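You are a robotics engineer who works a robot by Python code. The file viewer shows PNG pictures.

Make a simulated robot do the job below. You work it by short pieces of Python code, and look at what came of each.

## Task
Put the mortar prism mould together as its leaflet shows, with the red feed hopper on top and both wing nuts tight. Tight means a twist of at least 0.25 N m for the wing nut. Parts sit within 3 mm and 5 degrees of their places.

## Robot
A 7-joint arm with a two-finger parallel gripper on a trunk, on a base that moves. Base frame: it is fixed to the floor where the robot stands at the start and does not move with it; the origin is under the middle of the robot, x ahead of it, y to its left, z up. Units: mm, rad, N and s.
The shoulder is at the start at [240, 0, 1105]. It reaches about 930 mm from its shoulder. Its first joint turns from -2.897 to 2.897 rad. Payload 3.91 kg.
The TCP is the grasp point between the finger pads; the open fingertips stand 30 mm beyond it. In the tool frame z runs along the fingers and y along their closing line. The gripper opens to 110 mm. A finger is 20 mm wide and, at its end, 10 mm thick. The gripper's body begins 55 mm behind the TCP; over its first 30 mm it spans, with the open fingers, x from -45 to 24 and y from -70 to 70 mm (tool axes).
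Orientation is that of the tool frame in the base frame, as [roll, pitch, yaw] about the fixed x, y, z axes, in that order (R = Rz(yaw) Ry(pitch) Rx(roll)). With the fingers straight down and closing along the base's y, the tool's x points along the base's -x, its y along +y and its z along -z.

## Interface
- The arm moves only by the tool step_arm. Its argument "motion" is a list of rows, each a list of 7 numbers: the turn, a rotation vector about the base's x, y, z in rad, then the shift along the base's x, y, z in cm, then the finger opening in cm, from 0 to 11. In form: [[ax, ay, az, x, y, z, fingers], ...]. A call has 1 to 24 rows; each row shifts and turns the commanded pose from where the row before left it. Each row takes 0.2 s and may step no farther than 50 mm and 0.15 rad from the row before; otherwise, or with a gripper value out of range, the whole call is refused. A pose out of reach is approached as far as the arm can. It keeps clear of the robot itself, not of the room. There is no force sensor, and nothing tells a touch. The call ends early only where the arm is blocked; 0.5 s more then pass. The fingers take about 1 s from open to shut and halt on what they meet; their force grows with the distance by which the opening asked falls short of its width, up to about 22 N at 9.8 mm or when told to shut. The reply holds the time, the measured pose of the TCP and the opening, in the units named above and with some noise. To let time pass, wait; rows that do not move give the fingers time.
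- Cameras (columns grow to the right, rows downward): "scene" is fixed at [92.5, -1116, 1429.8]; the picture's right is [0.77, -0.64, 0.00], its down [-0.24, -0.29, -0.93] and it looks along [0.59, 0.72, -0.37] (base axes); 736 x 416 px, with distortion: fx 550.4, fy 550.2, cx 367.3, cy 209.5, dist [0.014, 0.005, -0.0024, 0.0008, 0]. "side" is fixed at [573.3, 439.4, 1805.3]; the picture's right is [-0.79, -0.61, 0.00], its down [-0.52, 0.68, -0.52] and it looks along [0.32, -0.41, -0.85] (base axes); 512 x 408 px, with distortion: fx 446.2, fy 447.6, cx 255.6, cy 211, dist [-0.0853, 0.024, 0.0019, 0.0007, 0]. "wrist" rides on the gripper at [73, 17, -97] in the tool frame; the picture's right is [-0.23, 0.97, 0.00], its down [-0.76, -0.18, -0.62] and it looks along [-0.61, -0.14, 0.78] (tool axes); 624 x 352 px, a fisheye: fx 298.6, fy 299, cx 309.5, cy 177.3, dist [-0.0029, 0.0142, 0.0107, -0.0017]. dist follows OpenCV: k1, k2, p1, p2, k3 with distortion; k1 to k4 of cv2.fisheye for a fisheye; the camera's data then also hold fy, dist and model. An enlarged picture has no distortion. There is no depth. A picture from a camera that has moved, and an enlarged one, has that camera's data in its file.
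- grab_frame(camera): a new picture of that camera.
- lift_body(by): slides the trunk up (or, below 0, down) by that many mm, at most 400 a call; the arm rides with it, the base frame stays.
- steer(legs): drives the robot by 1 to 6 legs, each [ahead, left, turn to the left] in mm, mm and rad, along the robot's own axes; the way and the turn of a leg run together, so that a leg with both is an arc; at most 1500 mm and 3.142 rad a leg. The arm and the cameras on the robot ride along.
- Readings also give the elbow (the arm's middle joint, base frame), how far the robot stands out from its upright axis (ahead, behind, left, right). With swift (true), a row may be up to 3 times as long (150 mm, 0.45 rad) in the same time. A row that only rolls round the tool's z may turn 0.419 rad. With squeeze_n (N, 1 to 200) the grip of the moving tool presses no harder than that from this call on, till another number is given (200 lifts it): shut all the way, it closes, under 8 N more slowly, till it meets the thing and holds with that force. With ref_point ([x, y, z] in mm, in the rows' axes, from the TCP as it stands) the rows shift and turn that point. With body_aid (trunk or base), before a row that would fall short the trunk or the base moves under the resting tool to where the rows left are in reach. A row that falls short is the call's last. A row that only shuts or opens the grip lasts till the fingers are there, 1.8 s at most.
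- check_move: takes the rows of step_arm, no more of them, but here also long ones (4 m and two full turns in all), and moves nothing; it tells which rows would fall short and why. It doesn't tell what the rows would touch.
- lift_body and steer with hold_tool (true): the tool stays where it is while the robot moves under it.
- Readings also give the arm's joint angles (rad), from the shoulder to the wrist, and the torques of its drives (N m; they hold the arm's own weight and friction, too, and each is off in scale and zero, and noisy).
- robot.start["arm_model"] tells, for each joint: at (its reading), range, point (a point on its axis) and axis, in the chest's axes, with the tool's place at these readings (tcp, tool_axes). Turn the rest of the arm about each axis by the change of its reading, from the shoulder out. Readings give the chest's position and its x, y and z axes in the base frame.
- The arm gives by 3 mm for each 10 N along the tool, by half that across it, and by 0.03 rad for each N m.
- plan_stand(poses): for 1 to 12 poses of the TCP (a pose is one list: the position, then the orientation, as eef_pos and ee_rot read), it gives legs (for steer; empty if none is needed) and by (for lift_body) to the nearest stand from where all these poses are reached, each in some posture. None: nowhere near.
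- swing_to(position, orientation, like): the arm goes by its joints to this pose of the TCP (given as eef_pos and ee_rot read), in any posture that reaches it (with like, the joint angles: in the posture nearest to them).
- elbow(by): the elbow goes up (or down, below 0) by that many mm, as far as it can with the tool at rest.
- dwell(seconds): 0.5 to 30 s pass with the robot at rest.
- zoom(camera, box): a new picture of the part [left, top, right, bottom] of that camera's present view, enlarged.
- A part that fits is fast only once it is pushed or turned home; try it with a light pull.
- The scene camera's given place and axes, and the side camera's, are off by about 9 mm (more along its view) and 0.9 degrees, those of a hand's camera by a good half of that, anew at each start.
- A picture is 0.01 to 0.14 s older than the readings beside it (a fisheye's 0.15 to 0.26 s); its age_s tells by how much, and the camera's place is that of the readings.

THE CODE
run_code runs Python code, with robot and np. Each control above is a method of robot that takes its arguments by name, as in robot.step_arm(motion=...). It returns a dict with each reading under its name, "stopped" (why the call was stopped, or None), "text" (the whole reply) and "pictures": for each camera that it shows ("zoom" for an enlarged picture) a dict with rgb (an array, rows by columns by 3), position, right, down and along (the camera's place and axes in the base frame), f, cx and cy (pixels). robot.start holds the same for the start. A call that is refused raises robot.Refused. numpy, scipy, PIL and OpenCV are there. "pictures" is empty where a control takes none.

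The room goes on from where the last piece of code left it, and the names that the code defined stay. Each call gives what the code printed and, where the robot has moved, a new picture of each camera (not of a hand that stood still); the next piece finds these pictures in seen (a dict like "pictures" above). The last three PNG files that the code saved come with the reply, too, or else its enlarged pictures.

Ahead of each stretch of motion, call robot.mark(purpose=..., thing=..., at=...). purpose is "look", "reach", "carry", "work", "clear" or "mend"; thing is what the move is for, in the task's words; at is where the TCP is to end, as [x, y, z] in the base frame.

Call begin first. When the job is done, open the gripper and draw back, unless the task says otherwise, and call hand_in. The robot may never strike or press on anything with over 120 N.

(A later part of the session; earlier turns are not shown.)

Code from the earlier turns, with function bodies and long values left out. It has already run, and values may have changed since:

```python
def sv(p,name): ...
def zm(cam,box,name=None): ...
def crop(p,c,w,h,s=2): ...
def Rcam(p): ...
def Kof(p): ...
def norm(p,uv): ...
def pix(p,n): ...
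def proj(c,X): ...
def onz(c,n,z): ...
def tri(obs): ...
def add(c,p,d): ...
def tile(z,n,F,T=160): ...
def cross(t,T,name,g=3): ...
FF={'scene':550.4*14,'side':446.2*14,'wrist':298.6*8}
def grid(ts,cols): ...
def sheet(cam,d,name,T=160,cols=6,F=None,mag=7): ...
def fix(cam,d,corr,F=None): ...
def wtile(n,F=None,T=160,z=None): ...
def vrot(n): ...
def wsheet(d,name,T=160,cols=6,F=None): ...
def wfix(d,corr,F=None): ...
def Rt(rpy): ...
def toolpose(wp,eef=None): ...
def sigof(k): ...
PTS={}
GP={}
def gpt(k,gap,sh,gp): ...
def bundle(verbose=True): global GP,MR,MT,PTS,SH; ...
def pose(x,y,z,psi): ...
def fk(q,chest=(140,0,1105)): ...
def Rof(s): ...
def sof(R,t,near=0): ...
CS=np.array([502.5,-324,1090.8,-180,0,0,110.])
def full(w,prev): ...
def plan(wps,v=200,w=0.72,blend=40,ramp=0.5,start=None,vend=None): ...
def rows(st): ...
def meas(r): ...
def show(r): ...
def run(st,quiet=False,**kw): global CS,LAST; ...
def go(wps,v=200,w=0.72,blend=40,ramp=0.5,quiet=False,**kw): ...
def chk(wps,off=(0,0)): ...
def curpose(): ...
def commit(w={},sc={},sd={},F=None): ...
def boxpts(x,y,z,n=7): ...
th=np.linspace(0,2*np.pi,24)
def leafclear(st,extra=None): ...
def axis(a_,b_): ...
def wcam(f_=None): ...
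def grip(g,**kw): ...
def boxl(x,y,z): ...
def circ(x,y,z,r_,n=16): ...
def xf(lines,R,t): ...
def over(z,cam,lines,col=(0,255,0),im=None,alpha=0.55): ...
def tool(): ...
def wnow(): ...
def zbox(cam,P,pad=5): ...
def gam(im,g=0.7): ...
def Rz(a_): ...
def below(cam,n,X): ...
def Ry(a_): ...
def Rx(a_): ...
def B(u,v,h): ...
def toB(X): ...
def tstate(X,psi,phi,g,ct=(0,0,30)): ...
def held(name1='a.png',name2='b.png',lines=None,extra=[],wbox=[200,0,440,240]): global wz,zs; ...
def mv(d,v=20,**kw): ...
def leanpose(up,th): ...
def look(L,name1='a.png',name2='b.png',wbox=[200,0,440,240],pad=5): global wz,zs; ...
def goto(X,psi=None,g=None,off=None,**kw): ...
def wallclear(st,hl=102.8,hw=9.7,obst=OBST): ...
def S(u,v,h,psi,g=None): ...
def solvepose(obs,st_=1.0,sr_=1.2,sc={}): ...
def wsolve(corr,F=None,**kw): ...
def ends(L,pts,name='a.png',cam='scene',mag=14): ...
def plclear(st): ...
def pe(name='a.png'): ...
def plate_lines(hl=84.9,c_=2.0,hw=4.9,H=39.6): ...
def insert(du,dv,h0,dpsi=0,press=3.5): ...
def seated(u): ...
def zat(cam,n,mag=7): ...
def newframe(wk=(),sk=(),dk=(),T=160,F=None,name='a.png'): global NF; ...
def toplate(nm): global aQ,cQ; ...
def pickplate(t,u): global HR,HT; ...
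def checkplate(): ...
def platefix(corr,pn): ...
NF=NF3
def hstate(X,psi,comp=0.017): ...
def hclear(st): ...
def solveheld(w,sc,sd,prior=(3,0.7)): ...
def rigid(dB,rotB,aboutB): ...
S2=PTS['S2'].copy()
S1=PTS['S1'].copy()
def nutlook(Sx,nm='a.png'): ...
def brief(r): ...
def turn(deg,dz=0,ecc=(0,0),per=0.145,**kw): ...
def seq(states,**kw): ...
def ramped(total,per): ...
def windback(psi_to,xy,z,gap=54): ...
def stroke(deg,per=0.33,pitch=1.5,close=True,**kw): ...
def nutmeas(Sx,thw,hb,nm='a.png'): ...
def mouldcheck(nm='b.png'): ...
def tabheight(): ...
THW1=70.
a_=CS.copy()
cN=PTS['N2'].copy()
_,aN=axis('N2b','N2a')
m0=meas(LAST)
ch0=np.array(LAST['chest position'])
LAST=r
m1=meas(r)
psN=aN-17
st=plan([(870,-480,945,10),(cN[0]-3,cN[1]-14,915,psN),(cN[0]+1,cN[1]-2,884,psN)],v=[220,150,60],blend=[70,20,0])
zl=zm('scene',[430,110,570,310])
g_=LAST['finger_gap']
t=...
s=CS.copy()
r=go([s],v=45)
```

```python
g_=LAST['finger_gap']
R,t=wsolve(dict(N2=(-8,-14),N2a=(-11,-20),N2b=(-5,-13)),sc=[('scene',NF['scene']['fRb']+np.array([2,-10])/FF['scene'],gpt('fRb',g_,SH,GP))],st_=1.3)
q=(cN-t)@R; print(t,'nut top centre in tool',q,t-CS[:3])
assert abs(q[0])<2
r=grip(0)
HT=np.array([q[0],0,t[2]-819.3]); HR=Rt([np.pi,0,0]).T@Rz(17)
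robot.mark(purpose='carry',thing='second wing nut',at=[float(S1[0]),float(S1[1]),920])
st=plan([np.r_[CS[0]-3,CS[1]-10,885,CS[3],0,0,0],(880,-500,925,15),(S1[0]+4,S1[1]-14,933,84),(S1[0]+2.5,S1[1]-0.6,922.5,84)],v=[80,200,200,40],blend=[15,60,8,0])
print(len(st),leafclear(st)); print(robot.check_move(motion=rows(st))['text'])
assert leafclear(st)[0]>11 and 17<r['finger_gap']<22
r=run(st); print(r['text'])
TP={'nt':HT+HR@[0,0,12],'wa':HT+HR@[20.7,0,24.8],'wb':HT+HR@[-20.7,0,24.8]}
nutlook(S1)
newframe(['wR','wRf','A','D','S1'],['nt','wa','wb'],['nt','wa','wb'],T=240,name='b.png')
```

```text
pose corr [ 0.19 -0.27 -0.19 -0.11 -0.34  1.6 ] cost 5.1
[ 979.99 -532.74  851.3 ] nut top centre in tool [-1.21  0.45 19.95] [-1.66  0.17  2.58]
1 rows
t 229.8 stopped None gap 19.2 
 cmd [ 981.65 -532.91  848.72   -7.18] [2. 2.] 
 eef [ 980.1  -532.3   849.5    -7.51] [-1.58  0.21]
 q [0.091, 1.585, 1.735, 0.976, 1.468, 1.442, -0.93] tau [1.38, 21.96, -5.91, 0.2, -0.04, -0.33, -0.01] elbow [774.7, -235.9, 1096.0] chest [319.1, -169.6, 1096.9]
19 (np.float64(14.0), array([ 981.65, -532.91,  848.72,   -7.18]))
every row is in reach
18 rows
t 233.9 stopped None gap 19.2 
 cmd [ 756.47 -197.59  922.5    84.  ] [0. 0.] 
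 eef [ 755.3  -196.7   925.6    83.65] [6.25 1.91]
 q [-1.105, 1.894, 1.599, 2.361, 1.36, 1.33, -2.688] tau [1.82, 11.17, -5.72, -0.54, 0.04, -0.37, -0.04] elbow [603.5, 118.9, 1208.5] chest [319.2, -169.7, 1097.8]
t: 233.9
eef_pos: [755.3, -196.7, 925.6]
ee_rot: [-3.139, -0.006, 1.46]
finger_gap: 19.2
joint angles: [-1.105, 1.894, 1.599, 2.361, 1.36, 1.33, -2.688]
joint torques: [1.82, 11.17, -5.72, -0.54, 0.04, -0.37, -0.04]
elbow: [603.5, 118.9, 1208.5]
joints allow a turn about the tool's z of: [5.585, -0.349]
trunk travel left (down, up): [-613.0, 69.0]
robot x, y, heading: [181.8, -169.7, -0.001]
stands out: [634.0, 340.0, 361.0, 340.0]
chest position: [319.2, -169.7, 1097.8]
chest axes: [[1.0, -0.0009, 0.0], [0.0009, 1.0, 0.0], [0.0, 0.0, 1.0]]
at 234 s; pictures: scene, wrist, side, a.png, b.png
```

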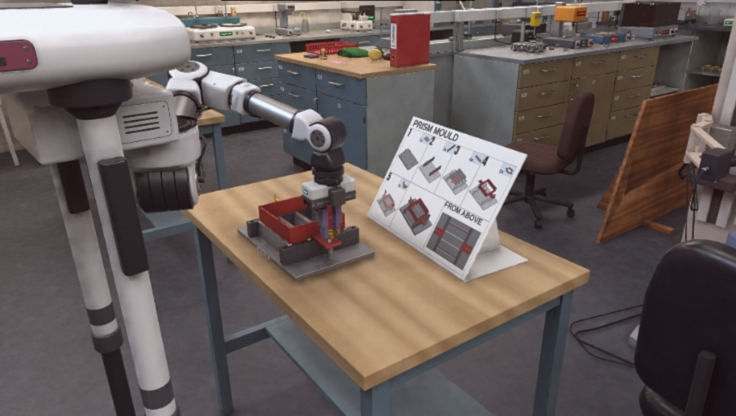

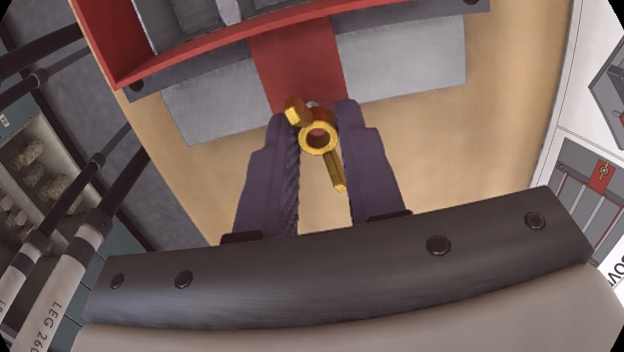

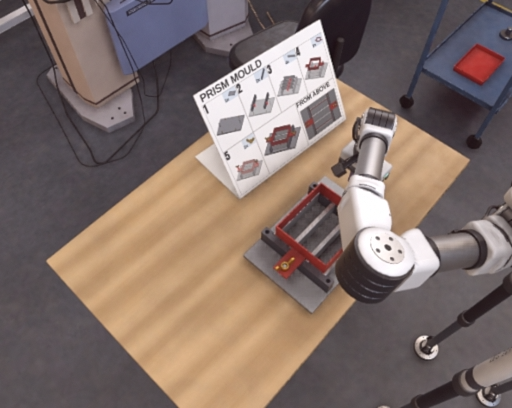

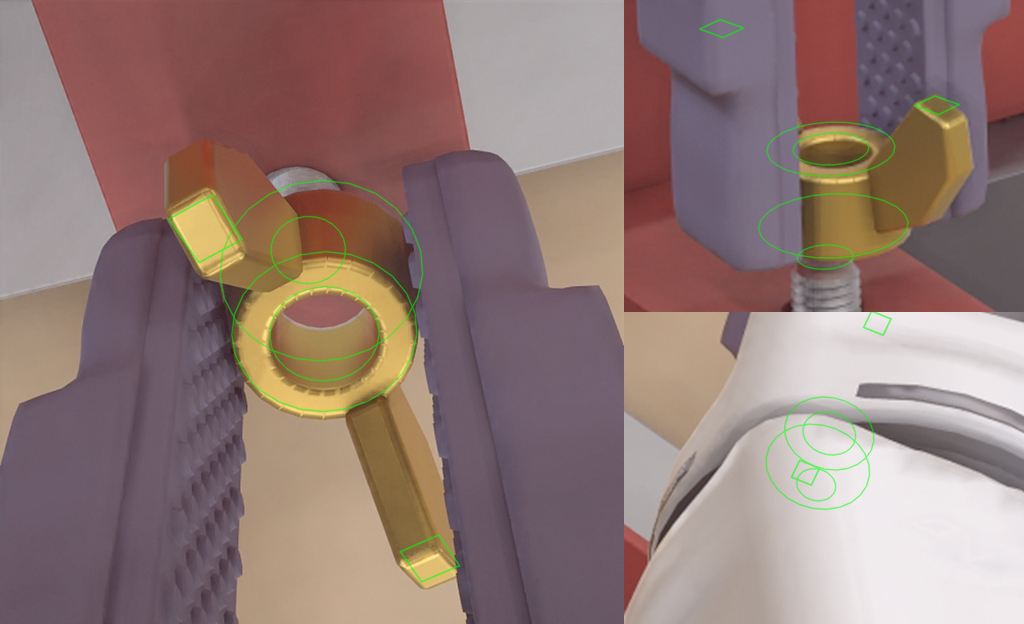

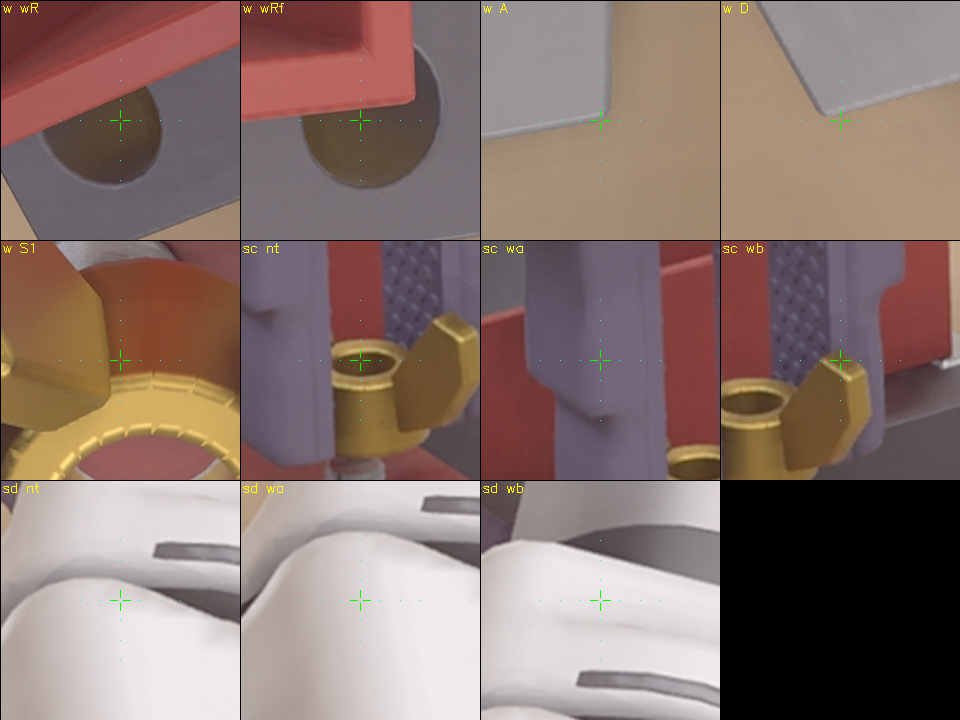

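```python
wz=zm('wrist',[260,70,370,200])
NF['wrist'].update(nt=norm(wz,(325,341)),wa=norm(wz,(206,233)),wb=norm(wz,(429,567)))
TP['nb']=HT.copy()
E,(R,t,Rh,th_)=solveheld(dict(wR=(-18,4),wRf=(10,-6),A=(10,-2),D=(-18,-3),nt=(0,0),wa=(0,0),wb=(0,0)),dict(nt=(3,4),wb=(3,6)),{},prior=(10,0.8))
nb=B(*E['nb']); print(nb-S1,'in tool',Rh@HT+th_,t-CS[:3])
```

```text
[-0.85 -0.01  1.34  0.02 -1.01 -1.81 -0.9   1.24  5.49  0.07 -0.01 -1.22] 9.706066083030862
[ 1.19 -1.65  4.26] in tool [-1.1   0.01 30.78] [-1.15 -0.12  1.29]
at 234 s; pictures: 730_zoom.png
```

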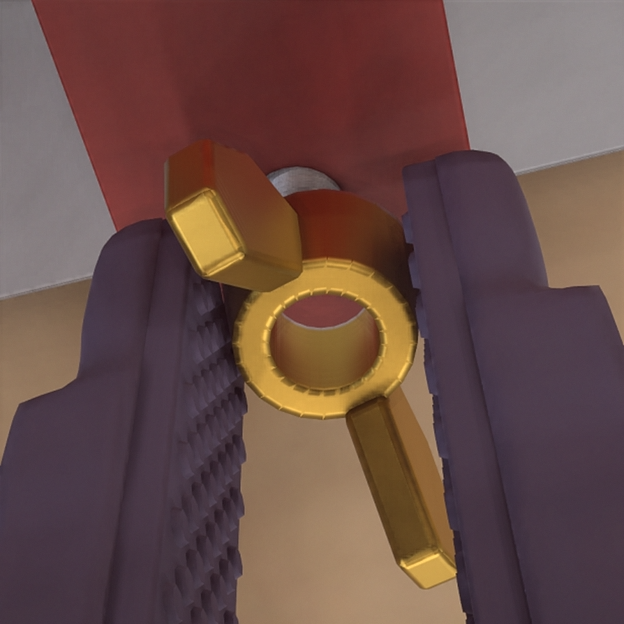

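```python
HT=np.array([-1.15,0,31.0]); TP={'nt':HT+HR@[0,0,12],'wa':HT+HR@[20.7,0,24.8],'wb':HT+HR@[-20.7,0,24.8],'nb':HT.copy()}
r=mv([-1.1,1.5,-2.7],v=8,ramp=0.2)
nutlook(S1)
newframe(['wR','wRf','A','D'],['nt','wb'],[],T=240,name='b.png')
```

```text
4 rows
t 234.7 stopped None gap 19.2 
 cmd [ 755.37 -196.09  919.8    84.  ] [0. 0.] 
 eef [ 753.6  -195.1   922.6    83.54] [ 6.03 -0.09]
 q [-1.108, 1.892, 1.604, 2.367, 1.367, 1.326, -2.69] tau [1.04, 11.21, -5.72, -0.49, 0.03, -0.37, -0.03] elbow [604.3, 117.5, 1210.2] chest [319.2, -169.7, 1097.7]
at 235 s; pictures: scene, wrist, side, a.png, b.png
```

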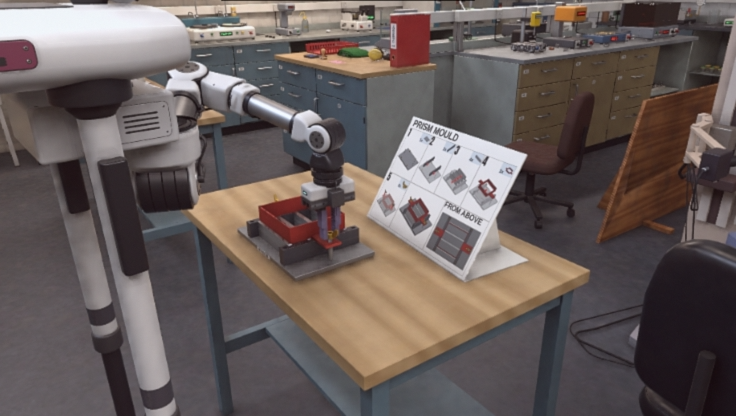

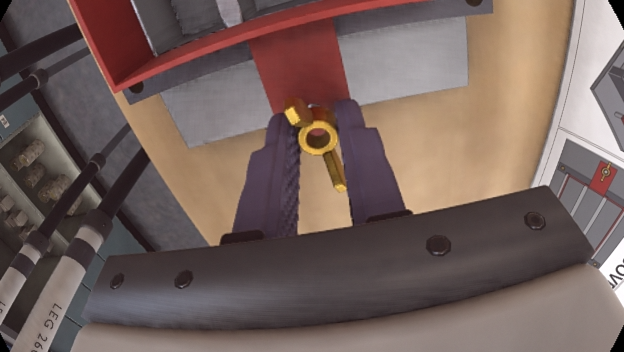

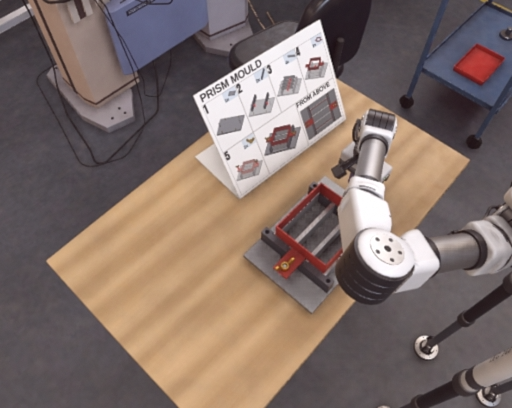

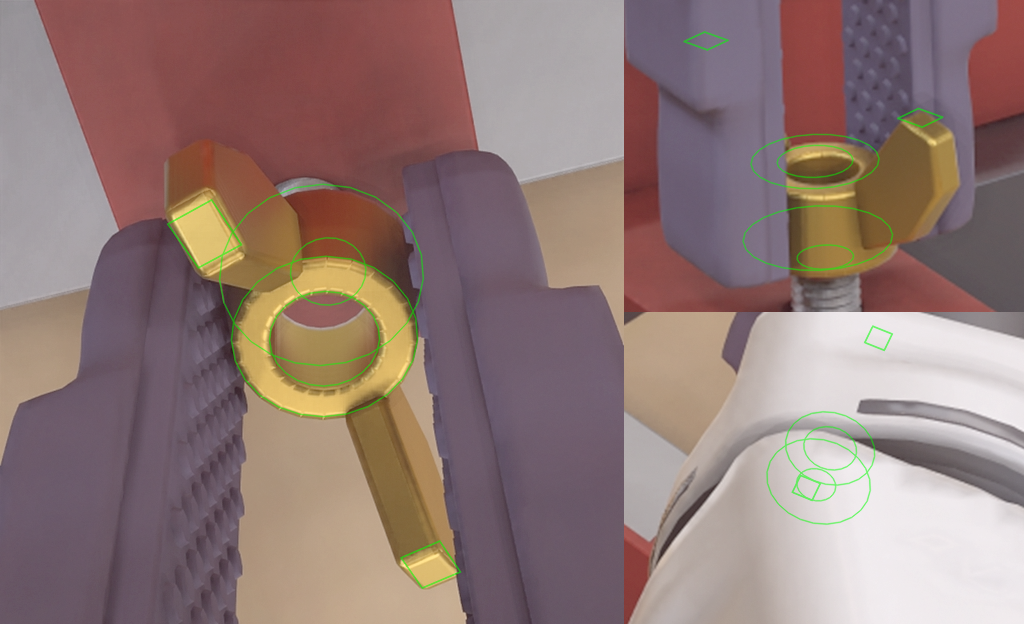

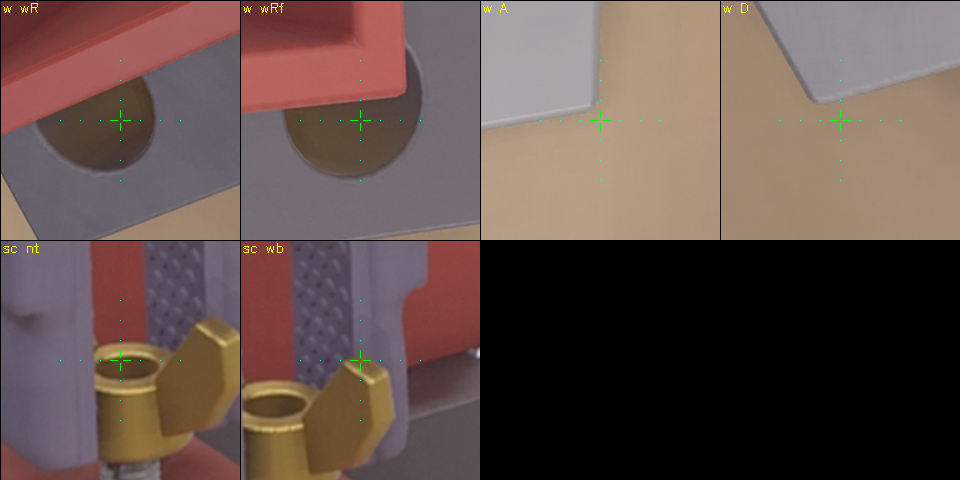

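```python
wz=zm('wrist',[260,70,370,200])
NF['wrist'].update(nt=norm(wz,(325,341)),wa=norm(wz,(206,233)),wb=norm(wz,(429,567)))
E,(R,t,Rh,th_)=solveheld(dict(wR=(-25,-9),wRf=(-7,-16),A=(-3,-12),D=(-25,-16),nt=(0,0),wa=(0,0),wb=(0,0)),dict(nt=(7,8),wb=(6,9)),{},prior=(10,0.8))
e=B(*E['nb'])-S1; print(e,'in tool',Rh@HT+th_,t-CS[:3])
assert np.hypot(*e[:2])<1.8
s1=CS.copy(); s1[:3]+=[-0.85*e[0],-0.85*e[1],-0.8]; s2=s1.copy(); s2[2]=CS[2]-e[2]-2.6-1.0
r=go([s1,s2],v=[4,7],blend=0.4,ramp=0.2)
nutlook(S1)
```

```text
[-1.51 -1.03  2.25  0.4  -1.83 -0.84 -2.05  0.23  8.81 -0.06 -0.18  0.01] 13.218509891023956
[-0.19 -0.98  2.  ] in tool [-1.2  -0.12 31.01] [-1.37 -0.84  1.96]
6 rows
t 236.1 stopped None gap 19.1 
 cmd [ 755.53 -195.26  914.2    84.  ] [0. 0.] 
 eef [ 753.9  -196.4   918.3    83.71] [ 5.01 -0.14]
 q [-1.107, 1.887, 1.618, 2.367, 1.381, 1.319, -2.69] tau [1.01, 11.59, -5.15, -0.11, -0.01, -0.37, 0.01] elbow [603.2, 120.9, 1206.8] chest [319.0, -169.7, 1097.9]
at 236 s; pictures: scene, wrist, side, a.png
```

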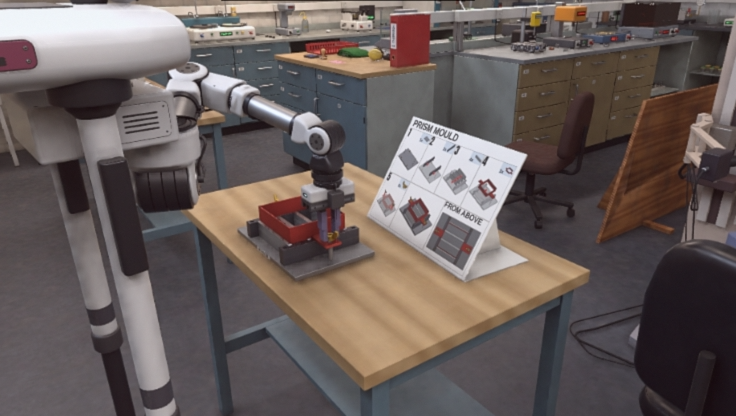

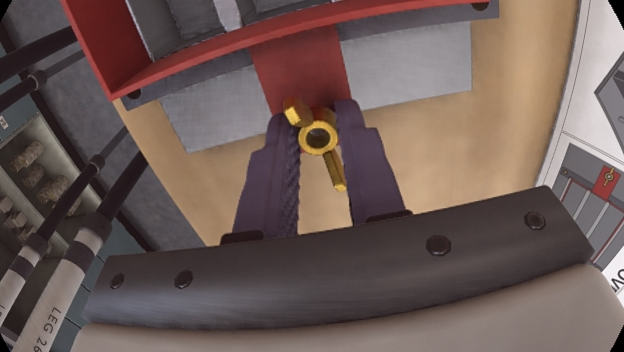

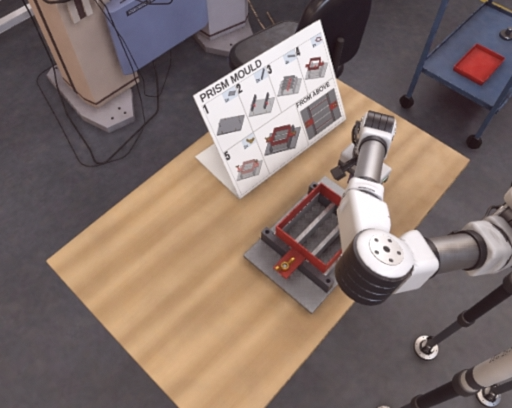

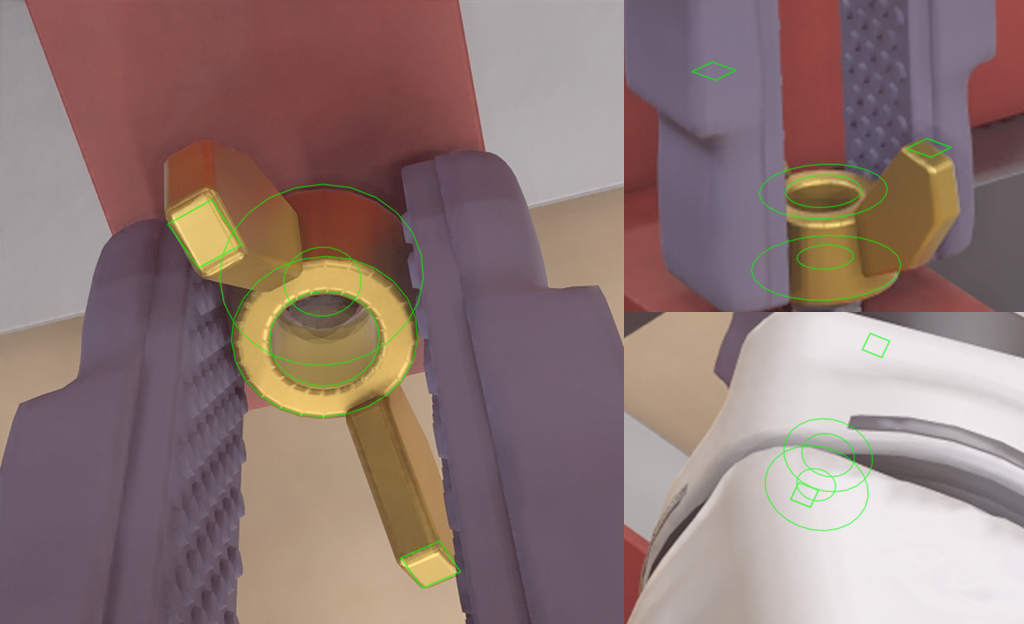

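```python
robot.mark(purpose='work',thing='second wing nut',at=[float(S1[0]),float(S1[1]),912])
XY1=(CS[:3]+Rof(CS)@np.array([-1.15,0,0]))[:2]; print(XY1)
THW=84+17
r=turn(321,dz=-1.8,ecc=(-1.15,0),per=0.3); THW-=321; TOT=321
assert not r['stopped'] and abs(r['joint torques'][6])<0.18
nutlook(S1,'b.png')
r=windback(CS[3]+222,XY1,916.0)
print('delta',(THW-CS[3]+90)%180-90)
nutmeas(S1,THW,51.5)
```

```text
[ 755.41 -196.4 ]
t 240.4 None gap 19.1 cmd [ 754.79 -195.44  912.4  -237.  ] eef-cmd [-1.99 -0.36  3.2  -0.1 ] q7 2.876 tau [1.16, 12.05, -4.31, 0.27, 0.39, 0.06, 0.05]
t 243.6 None gap 54.3 cmd [ 755.41 -196.4   916.    -15.  ] eef-cmd [-2.11  0.6   2.6  -0.13] q7 -0.99 tau [1.74, 12.21, -5.77, -0.35, 0.02, -0.38, 0.04]
delta -25.0
at 244 s; pictures: scene, wrist, side, b.png, a.png
```

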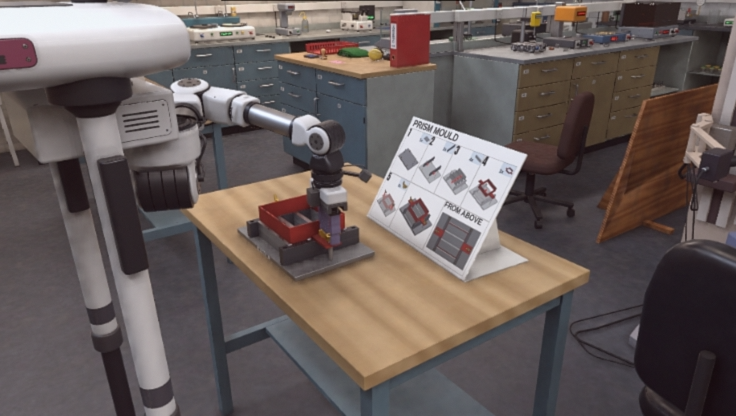

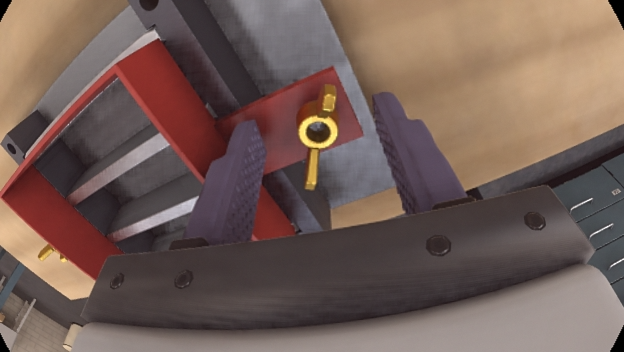

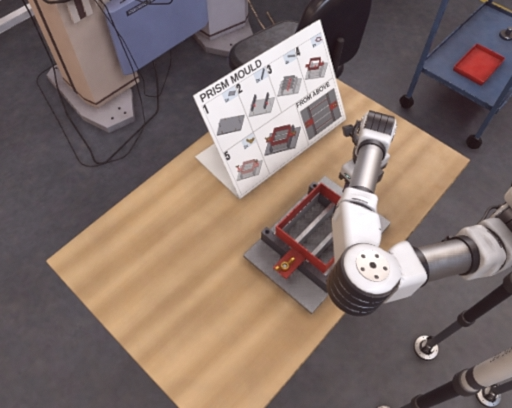

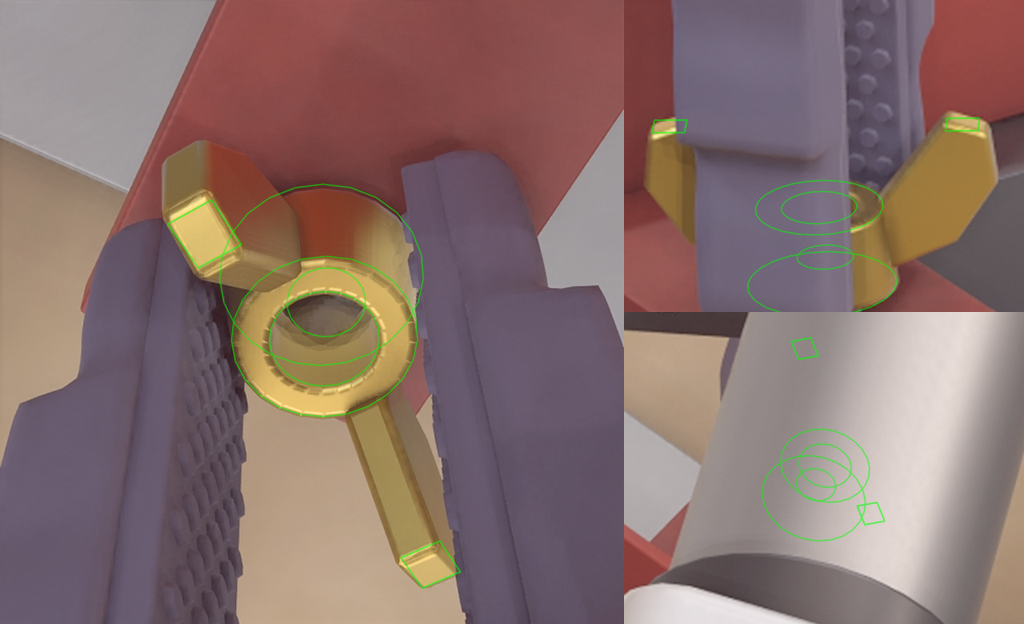

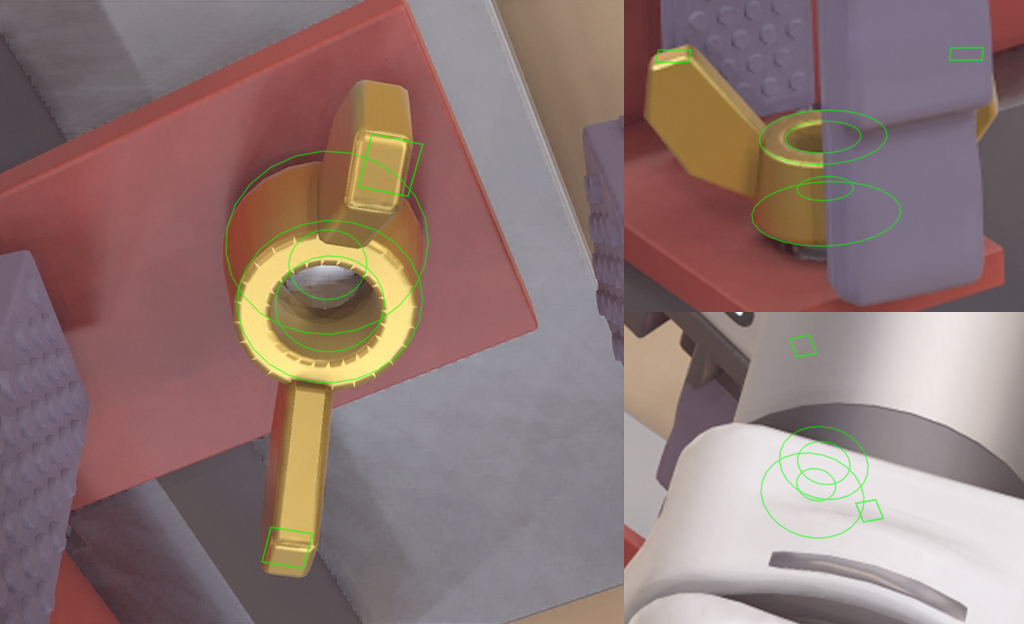

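```python
for deg,back in ((223,96),(334,96),(334,None)):
    r=stroke(deg); THW-=deg; TOT+=deg
    assert not r['stopped'] and abs(r['joint torques'][6])<0.16 and r['finger_gap']<20.5
    if back is not None: r=windback(back,XY1,CS[2]); print('delta',(THW-CS[3]+90)%180-90)
r=windback(CS[3]+232,XY1,CS[2]); print('delta',(THW-CS[3]+90)%180-90,TOT)
nutmeas(S1,THW,47.8)
```

```text
t 247.7 None gap 18.7 cmd [ 755.41 -196.4   915.07 -238.  ] eef-cmd [-1.61 -0.7   1.93 -0.53] q7 2.899 tau [0.71, 12.92, -5.84, -0.33, 0.62, 0.17, 0.01]
t 251.9 None gap 53.8 cmd [ 755.41 -196.4   915.07   96.  ] eef-cmd [-2.71 -0.8   2.63  0.03] q7 -2.902 tau [1.15, 11.61, -5.5, -0.82, -0.08, -0.32, 0.06]
delta 1.0
t 256.9 None gap 19.1 cmd [ 755.41 -196.4   913.68 -238.  ] eef-cmd [-1.91 -0.3   1.52 -0.25] q7 2.892 tau [1.67, 12.61, -6.01, 0.55, 0.02, -0.28, 0.04]
t 261.4 None gap 54.2 cmd [ 755.41 -196.4   913.68   96.  ] eef-cmd [-2.01  0.2   2.92  0.2 ] q7 -2.908 tau [1.45, 11.66, -5.64, -0.47, 0.01, -0.29, 0.05]
delta 27.0
t 266.6 None gap 18.7 cmd [ 755.41 -196.4   912.29 -238.  ] eef-cmd [-1.81  0.3   3.31 -0.19] q7 2.892 tau [1.49, 12.8, -6.25, 0.54, 0.19, -0.13, -0.01]
t 270.3 None gap 54.0 cmd [ 755.41 -196.4   912.29   -6.  ] eef-cmd [-1.51  0.3   2.91 -0.13] q7 -1.143 tau [1.31, 12.32, -5.88, -0.02, -0.1, -0.3, 0.0]
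delta -25.0 1212
at 270 s; pictures: scene, wrist, side, a.png
```

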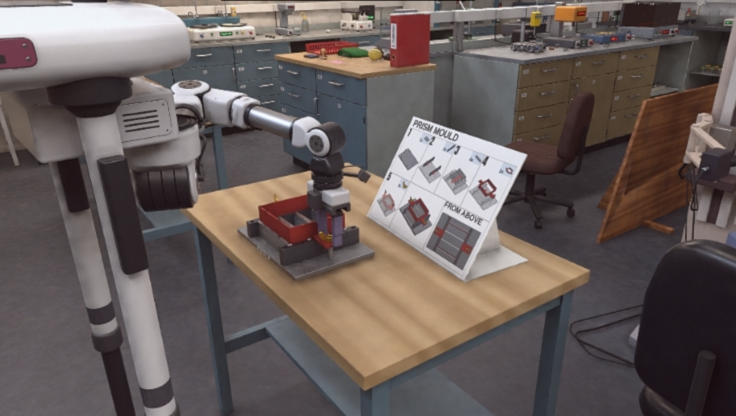

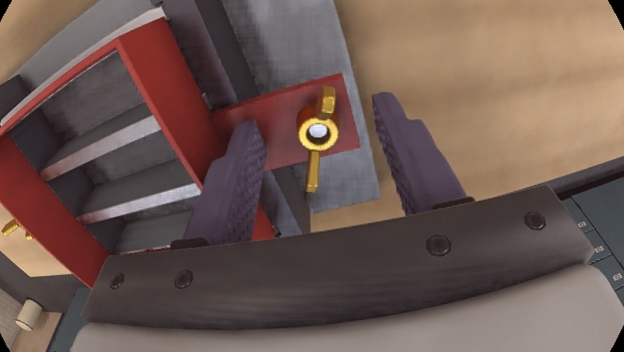

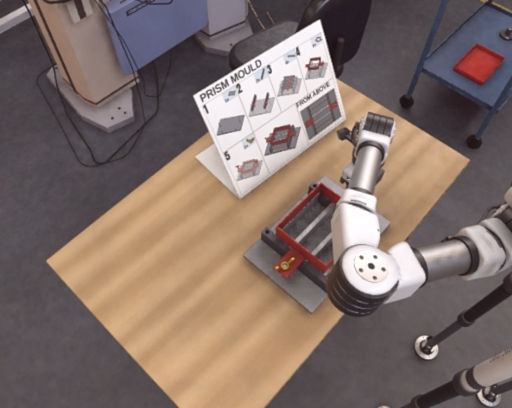

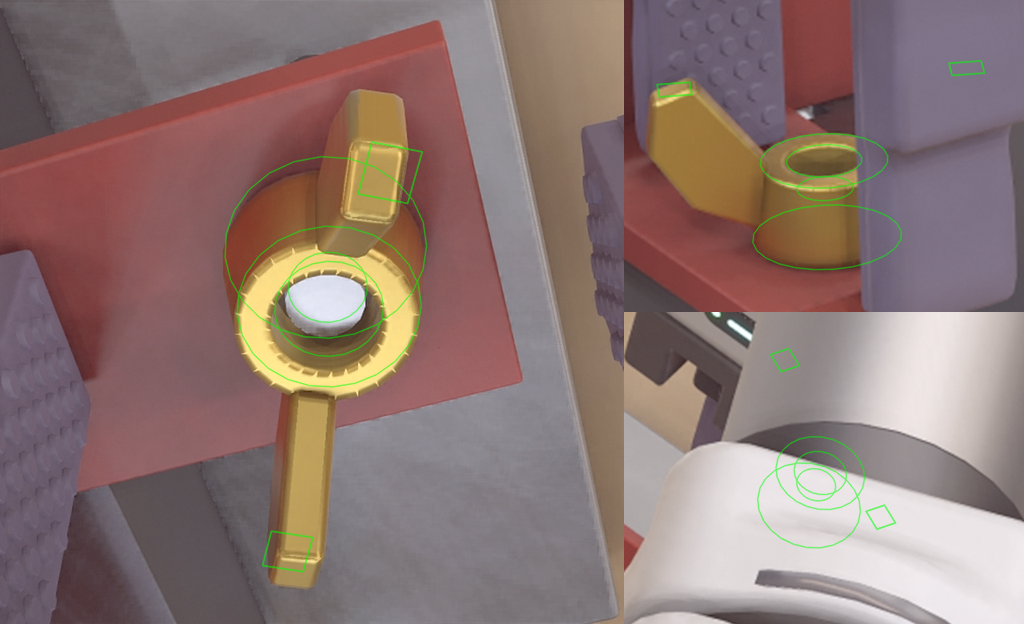

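```python
r=stroke(200,per=0.28); THW-=200; TOT+=200
print('tab',tabheight())
wz=zm('wrist',[260,70,370,200]); sv(gam(wz['rgb']),'b.png')
nutmeas(S1,THW+2,47.1)
```

```text
t 274.3 None gap 18.9 cmd [ 755.41 -196.4   911.45 -206.  ] eef-cmd [-1.71  0.1   0.85 -0.16] q7 2.334 tau [1.36, 11.77, -5.91, 0.3, 0.13, -0.18, 0.08]
tab 40.200000000000145
at 274 s; pictures: scene, wrist, side, b.png, a.png
```

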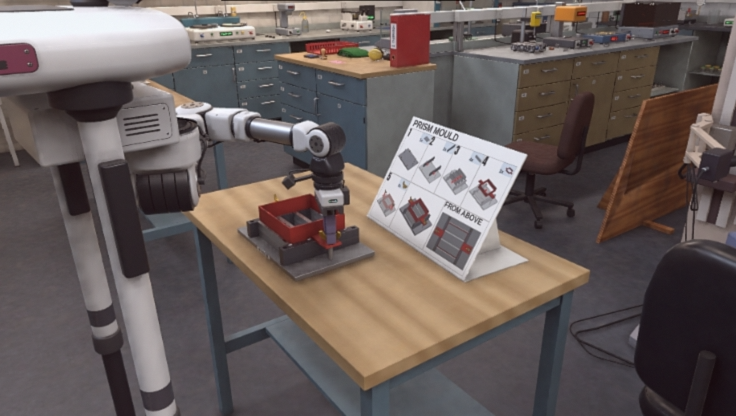

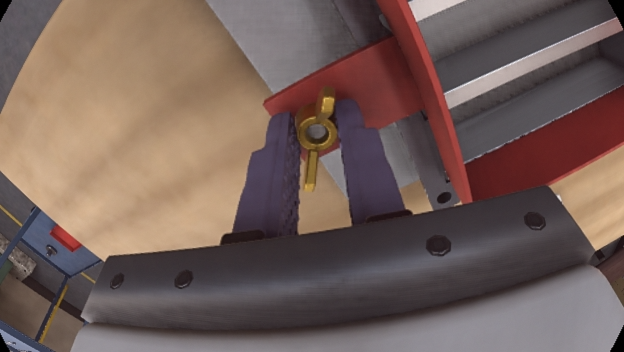

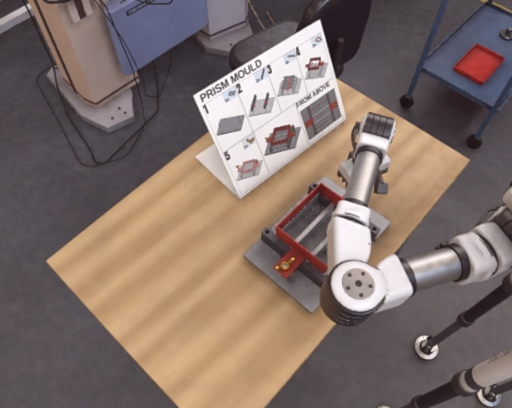

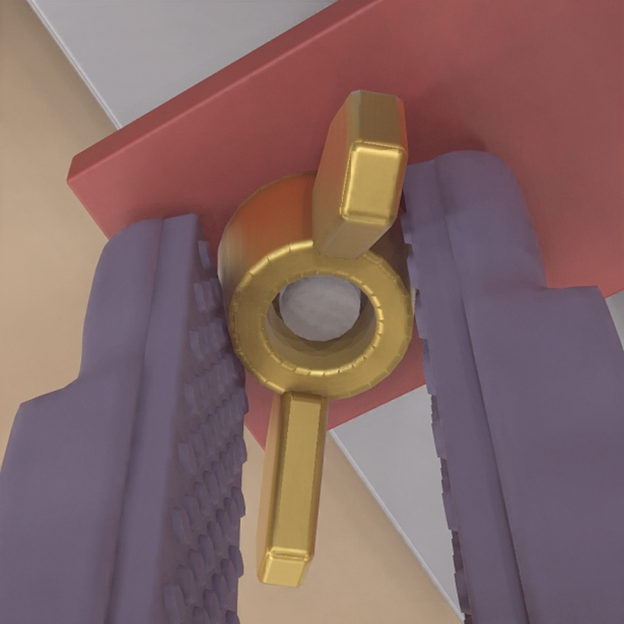

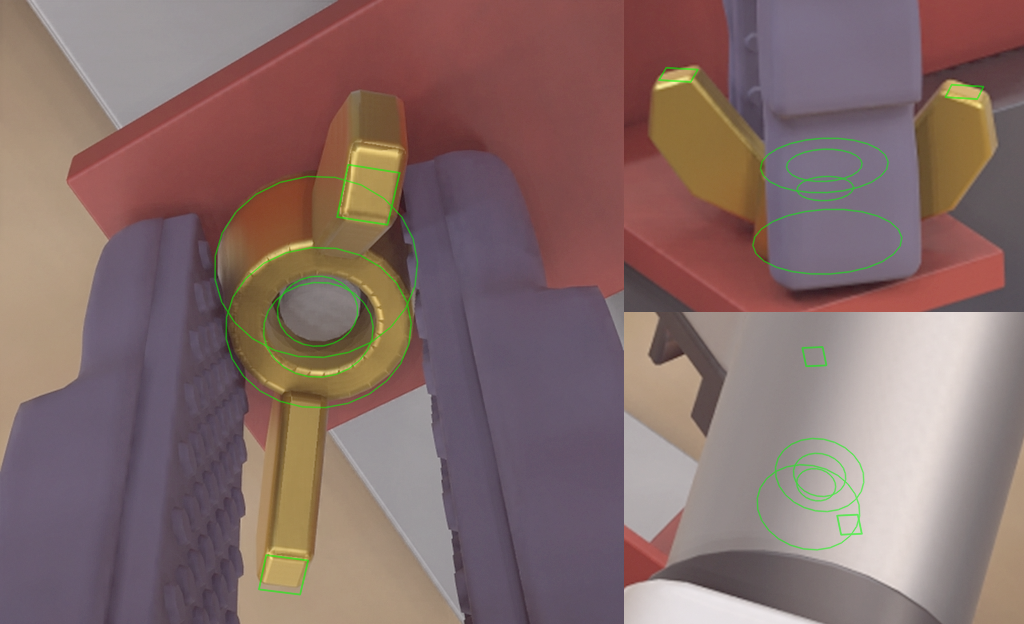

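```python
THW+=1
r=windback(-80,XY1,CS[2]+0.3); print('delta',(THW-CS[3]+90)%180-90)
def tighten(step0,step,limit,psimin):
    r=stroke(step0,per=0.2)
    while r['joint torques'][6]<limit and r['finger_gap']<21 and not r['stopped'] and CS[3]-step>psimin:
        d=step if r['joint torques'][6]<0.3 else step/2
        b_=CS.copy(); b_[3]-=d; b_[2]-=1.5*d/360; r=seq([b_]); brief(r)
    return r
r=tighten(15,10,0.6,-238)
print('tab',tabheight())
nutmeas(S1,CS[3]+35,46.5)
```

```text
t 276.8 None gap 53.8 cmd [ 755.41 -196.4   911.75  -80.  ] eef-cmd [-1.91  0.5   0.85 -0.16] q7 0.141 tau [0.77, 11.21, -5.9, -0.33, -0.12, -0.37, 0.04]
delta 30.0
t 278.7 None gap 19.1 cmd [ 755.41 -196.4   911.69  -95.  ] eef-cmd [-2.01 -0.3   1.31  0.06] q7 0.403 tau [1.34, 11.74, -6.1, 0.03, -0.04, -0.28, 0.19]
t 279.3 None gap 19.1 cmd [ 755.41 -196.4   911.65 -105.  ] eef-cmd [-1.91 -0.3   1.35 -0.14] q7 0.581 tau [1.3, 11.74, -5.93, 0.26, -0.03, -0.2, 0.16]
t 279.9 None gap 19.1 cmd [ 755.41 -196.4   911.61 -115.  ] eef-cmd [-1.91 -0.3   1.39  0.07] q7 0.752 tau [1.33, 11.6, -6.0, 0.22, 0.02, -0.16, 0.18]
t 280.6 None gap 19.0 cmd [ 755.41 -196.4   911.57 -125.  ] eef-cmd [-1.81 -0.5   1.43  0.15] q7 0.923 tau [1.76, 12.37, -6.0, 0.09, 0.01, -0.3, 0.31]
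t 281.1 None gap 19.0 cmd [ 755.41 -196.4   911.55 -130.  ] eef-cmd [-1.91 -0.5   1.45  0.63] q7 1.002 tau [1.59, 11.65, -6.12, 0.6, 0.14, -0.26, 0.43]
t 281.6 None gap 19.1 cmd [ 755.41 -196.4   911.52 -135.  ] eef-cmd [-1.91 -0.6   1.48  0.81] q7 1.087 tau [1.44, 11.6, -6.1, 0.76, 0.2, -0.24, 0.54]
t 282.2 None gap 19.1 cmd [ 755.41 -196.4   911.5  -140.  ] eef-cmd [-1.91 -0.6   1.5   1.  ] q7 1.173 tau [1.61, 11.7, -6.1, 0.64, 0.1, -0.19, 0.66]
tab 39.950000000000145
at 282 s; pictures: scene, wrist, side, a.png
```

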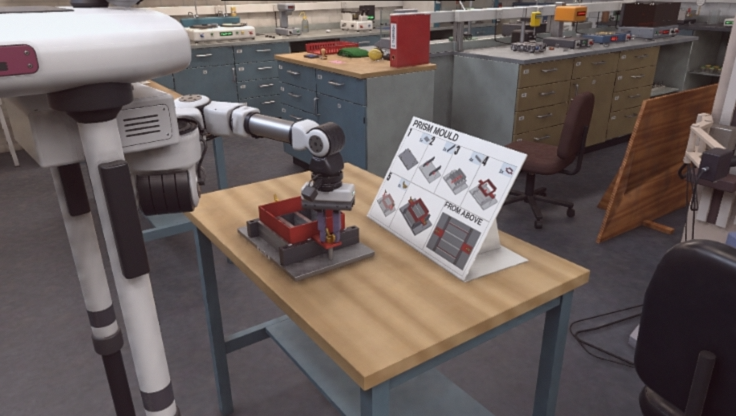

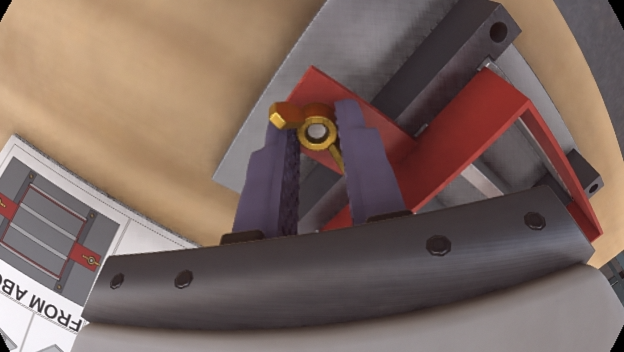

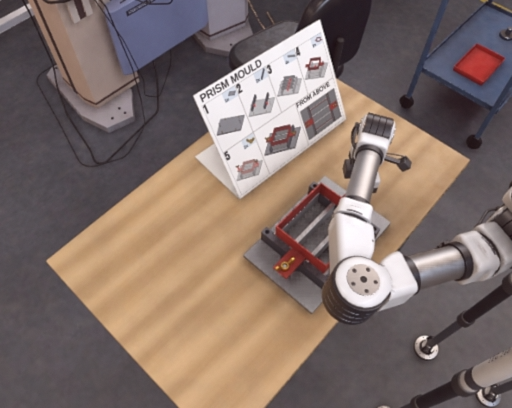

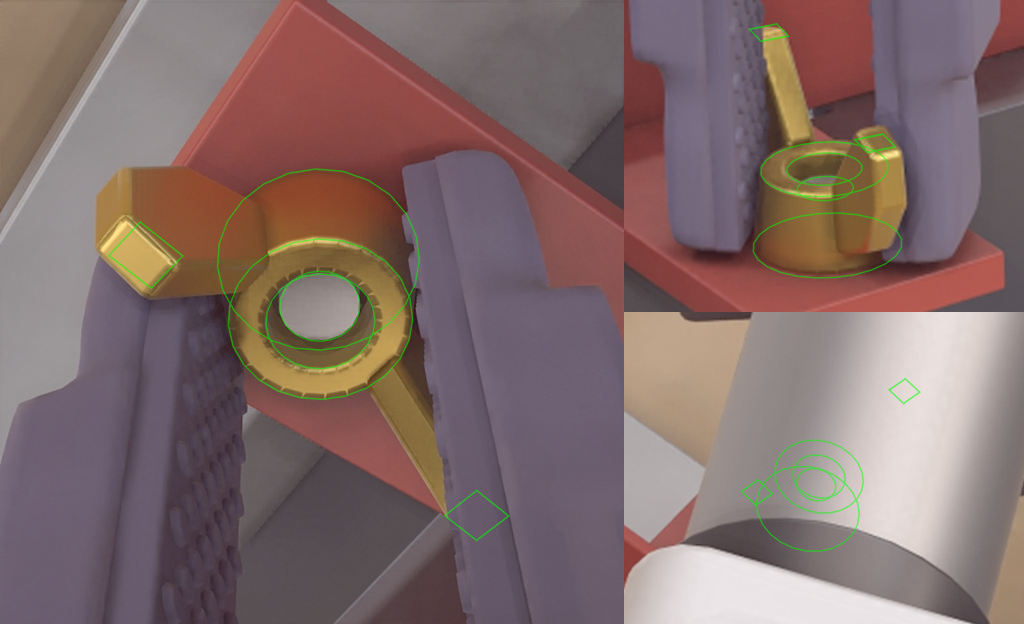

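```python
THW2=CS[3]+1+37
robot.mark(purpose='clear',thing='second wing nut',at=[float(S1[0]),float(S1[1]),956])
a_=CS.copy(); a_[3]+=1.2; b_=a_.copy(); b_[6]=42
r=seq([a_,b_]); brief(r)
r=go([dict(z=952)],v=120,quiet=True)
robot.mark(purpose='reach',thing='first wing nut',at=[float(S2[0]),float(S2[1]),912])
st=plan([(S2[0]+1.5,S2[1]+0.3,952,40)],v=200,w=0.745,ramp=0.3)
print(len(st),robot.check_move(motion=rows(st))['text'])
r=run(st)
r=go([dict(z=911)],v=60)
nutmeas(S2,THW1,46.5)
```

```text
t 283.0 None gap 42.4 cmd [ 755.41 -196.4   911.5  -138.8 ] eef-cmd [-1.11 -0.3   1.1  -0.49] q7 1.176 tau [1.52, 12.26, -5.97, 0.44, -0.08, -0.34, 0.04]
24 every row is in reach
23 rows
t 289.3 stopped None gap 42.4 
 cmd [777.97  72.15 952.    40.  ] [0. 0.] 
 eef [775.5   72.4  953.4   39.65] [-1.86 -0.25]
 q [-1.635, 1.909, 1.614, 2.047, 1.285, 1.379, -1.072] tau [1.1, 13.98, -6.91, -0.93, 0.06, -0.35, 0.02] elbow [430.3, 171.8, 1217.6] chest [318.4, -169.8, 1099.7]
6 rows
t 290.8 stopped None gap 42.4 
 cmd [777.97  72.15 911.    40.  ] [0. 0.] 
 eef [776.4   72.6  914.3   39.65] [-1.09  0.39]
 q [-1.614, 1.864, 1.7, 2.061, 1.367, 1.323, -1.093] tau [1.56, 13.66, -6.79, -0.82, 0.0, -0.38, -0.04] elbow [440.6, 179.1, 1199.4] chest [318.3, -169.8, 1099.7]
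at 291 s; pictures: scene, wrist, side, a.png
```

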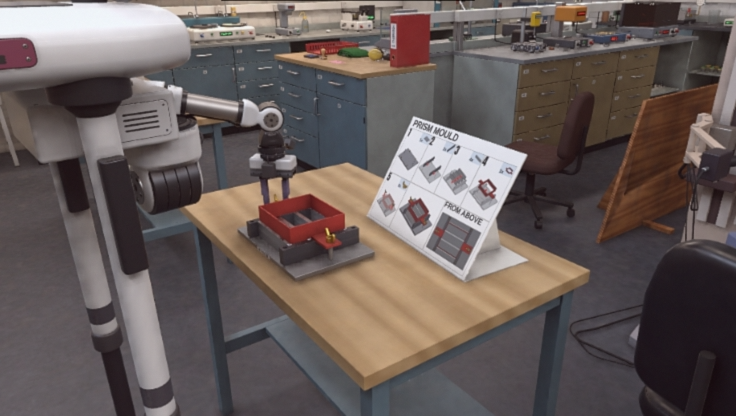

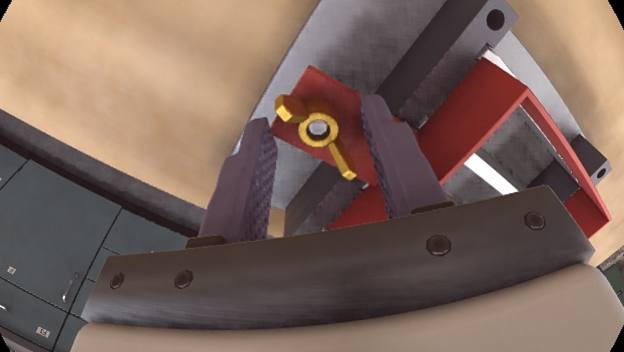

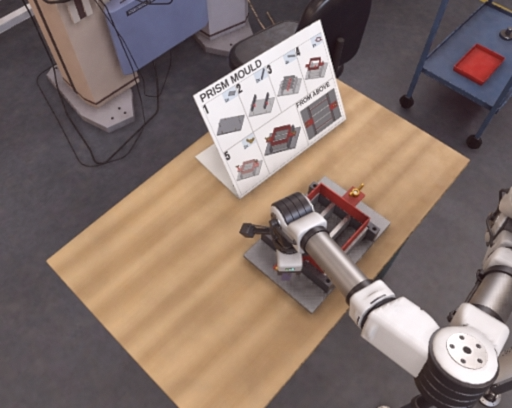

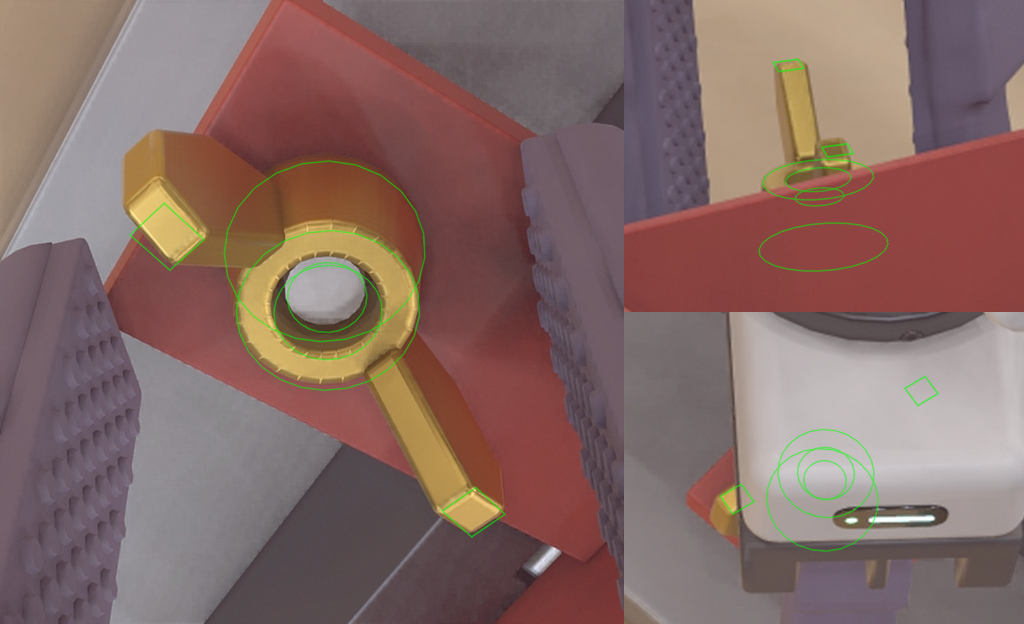

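```python
robot.mark(purpose='work',thing='first wing nut',at=[float(S2[0]),float(S2[1]),913])
r=tighten(12,10,0.6,-85)
print('tab',tabheight())
nutmeas(S2,CS[3]+38,46.5)
```

```text
t 292.5 None gap 19.6 cmd [777.97  72.15 910.95  28.  ] eef-cmd [-1.87 -0.35  2.55  1.45] q7 -0.92 tau [-0.14, 14.49, -6.05, -0.13, 0.64, 0.43, 0.75]
tab 40.10000000000014
at 293 s; pictures: scene, wrist, side, a.png
```

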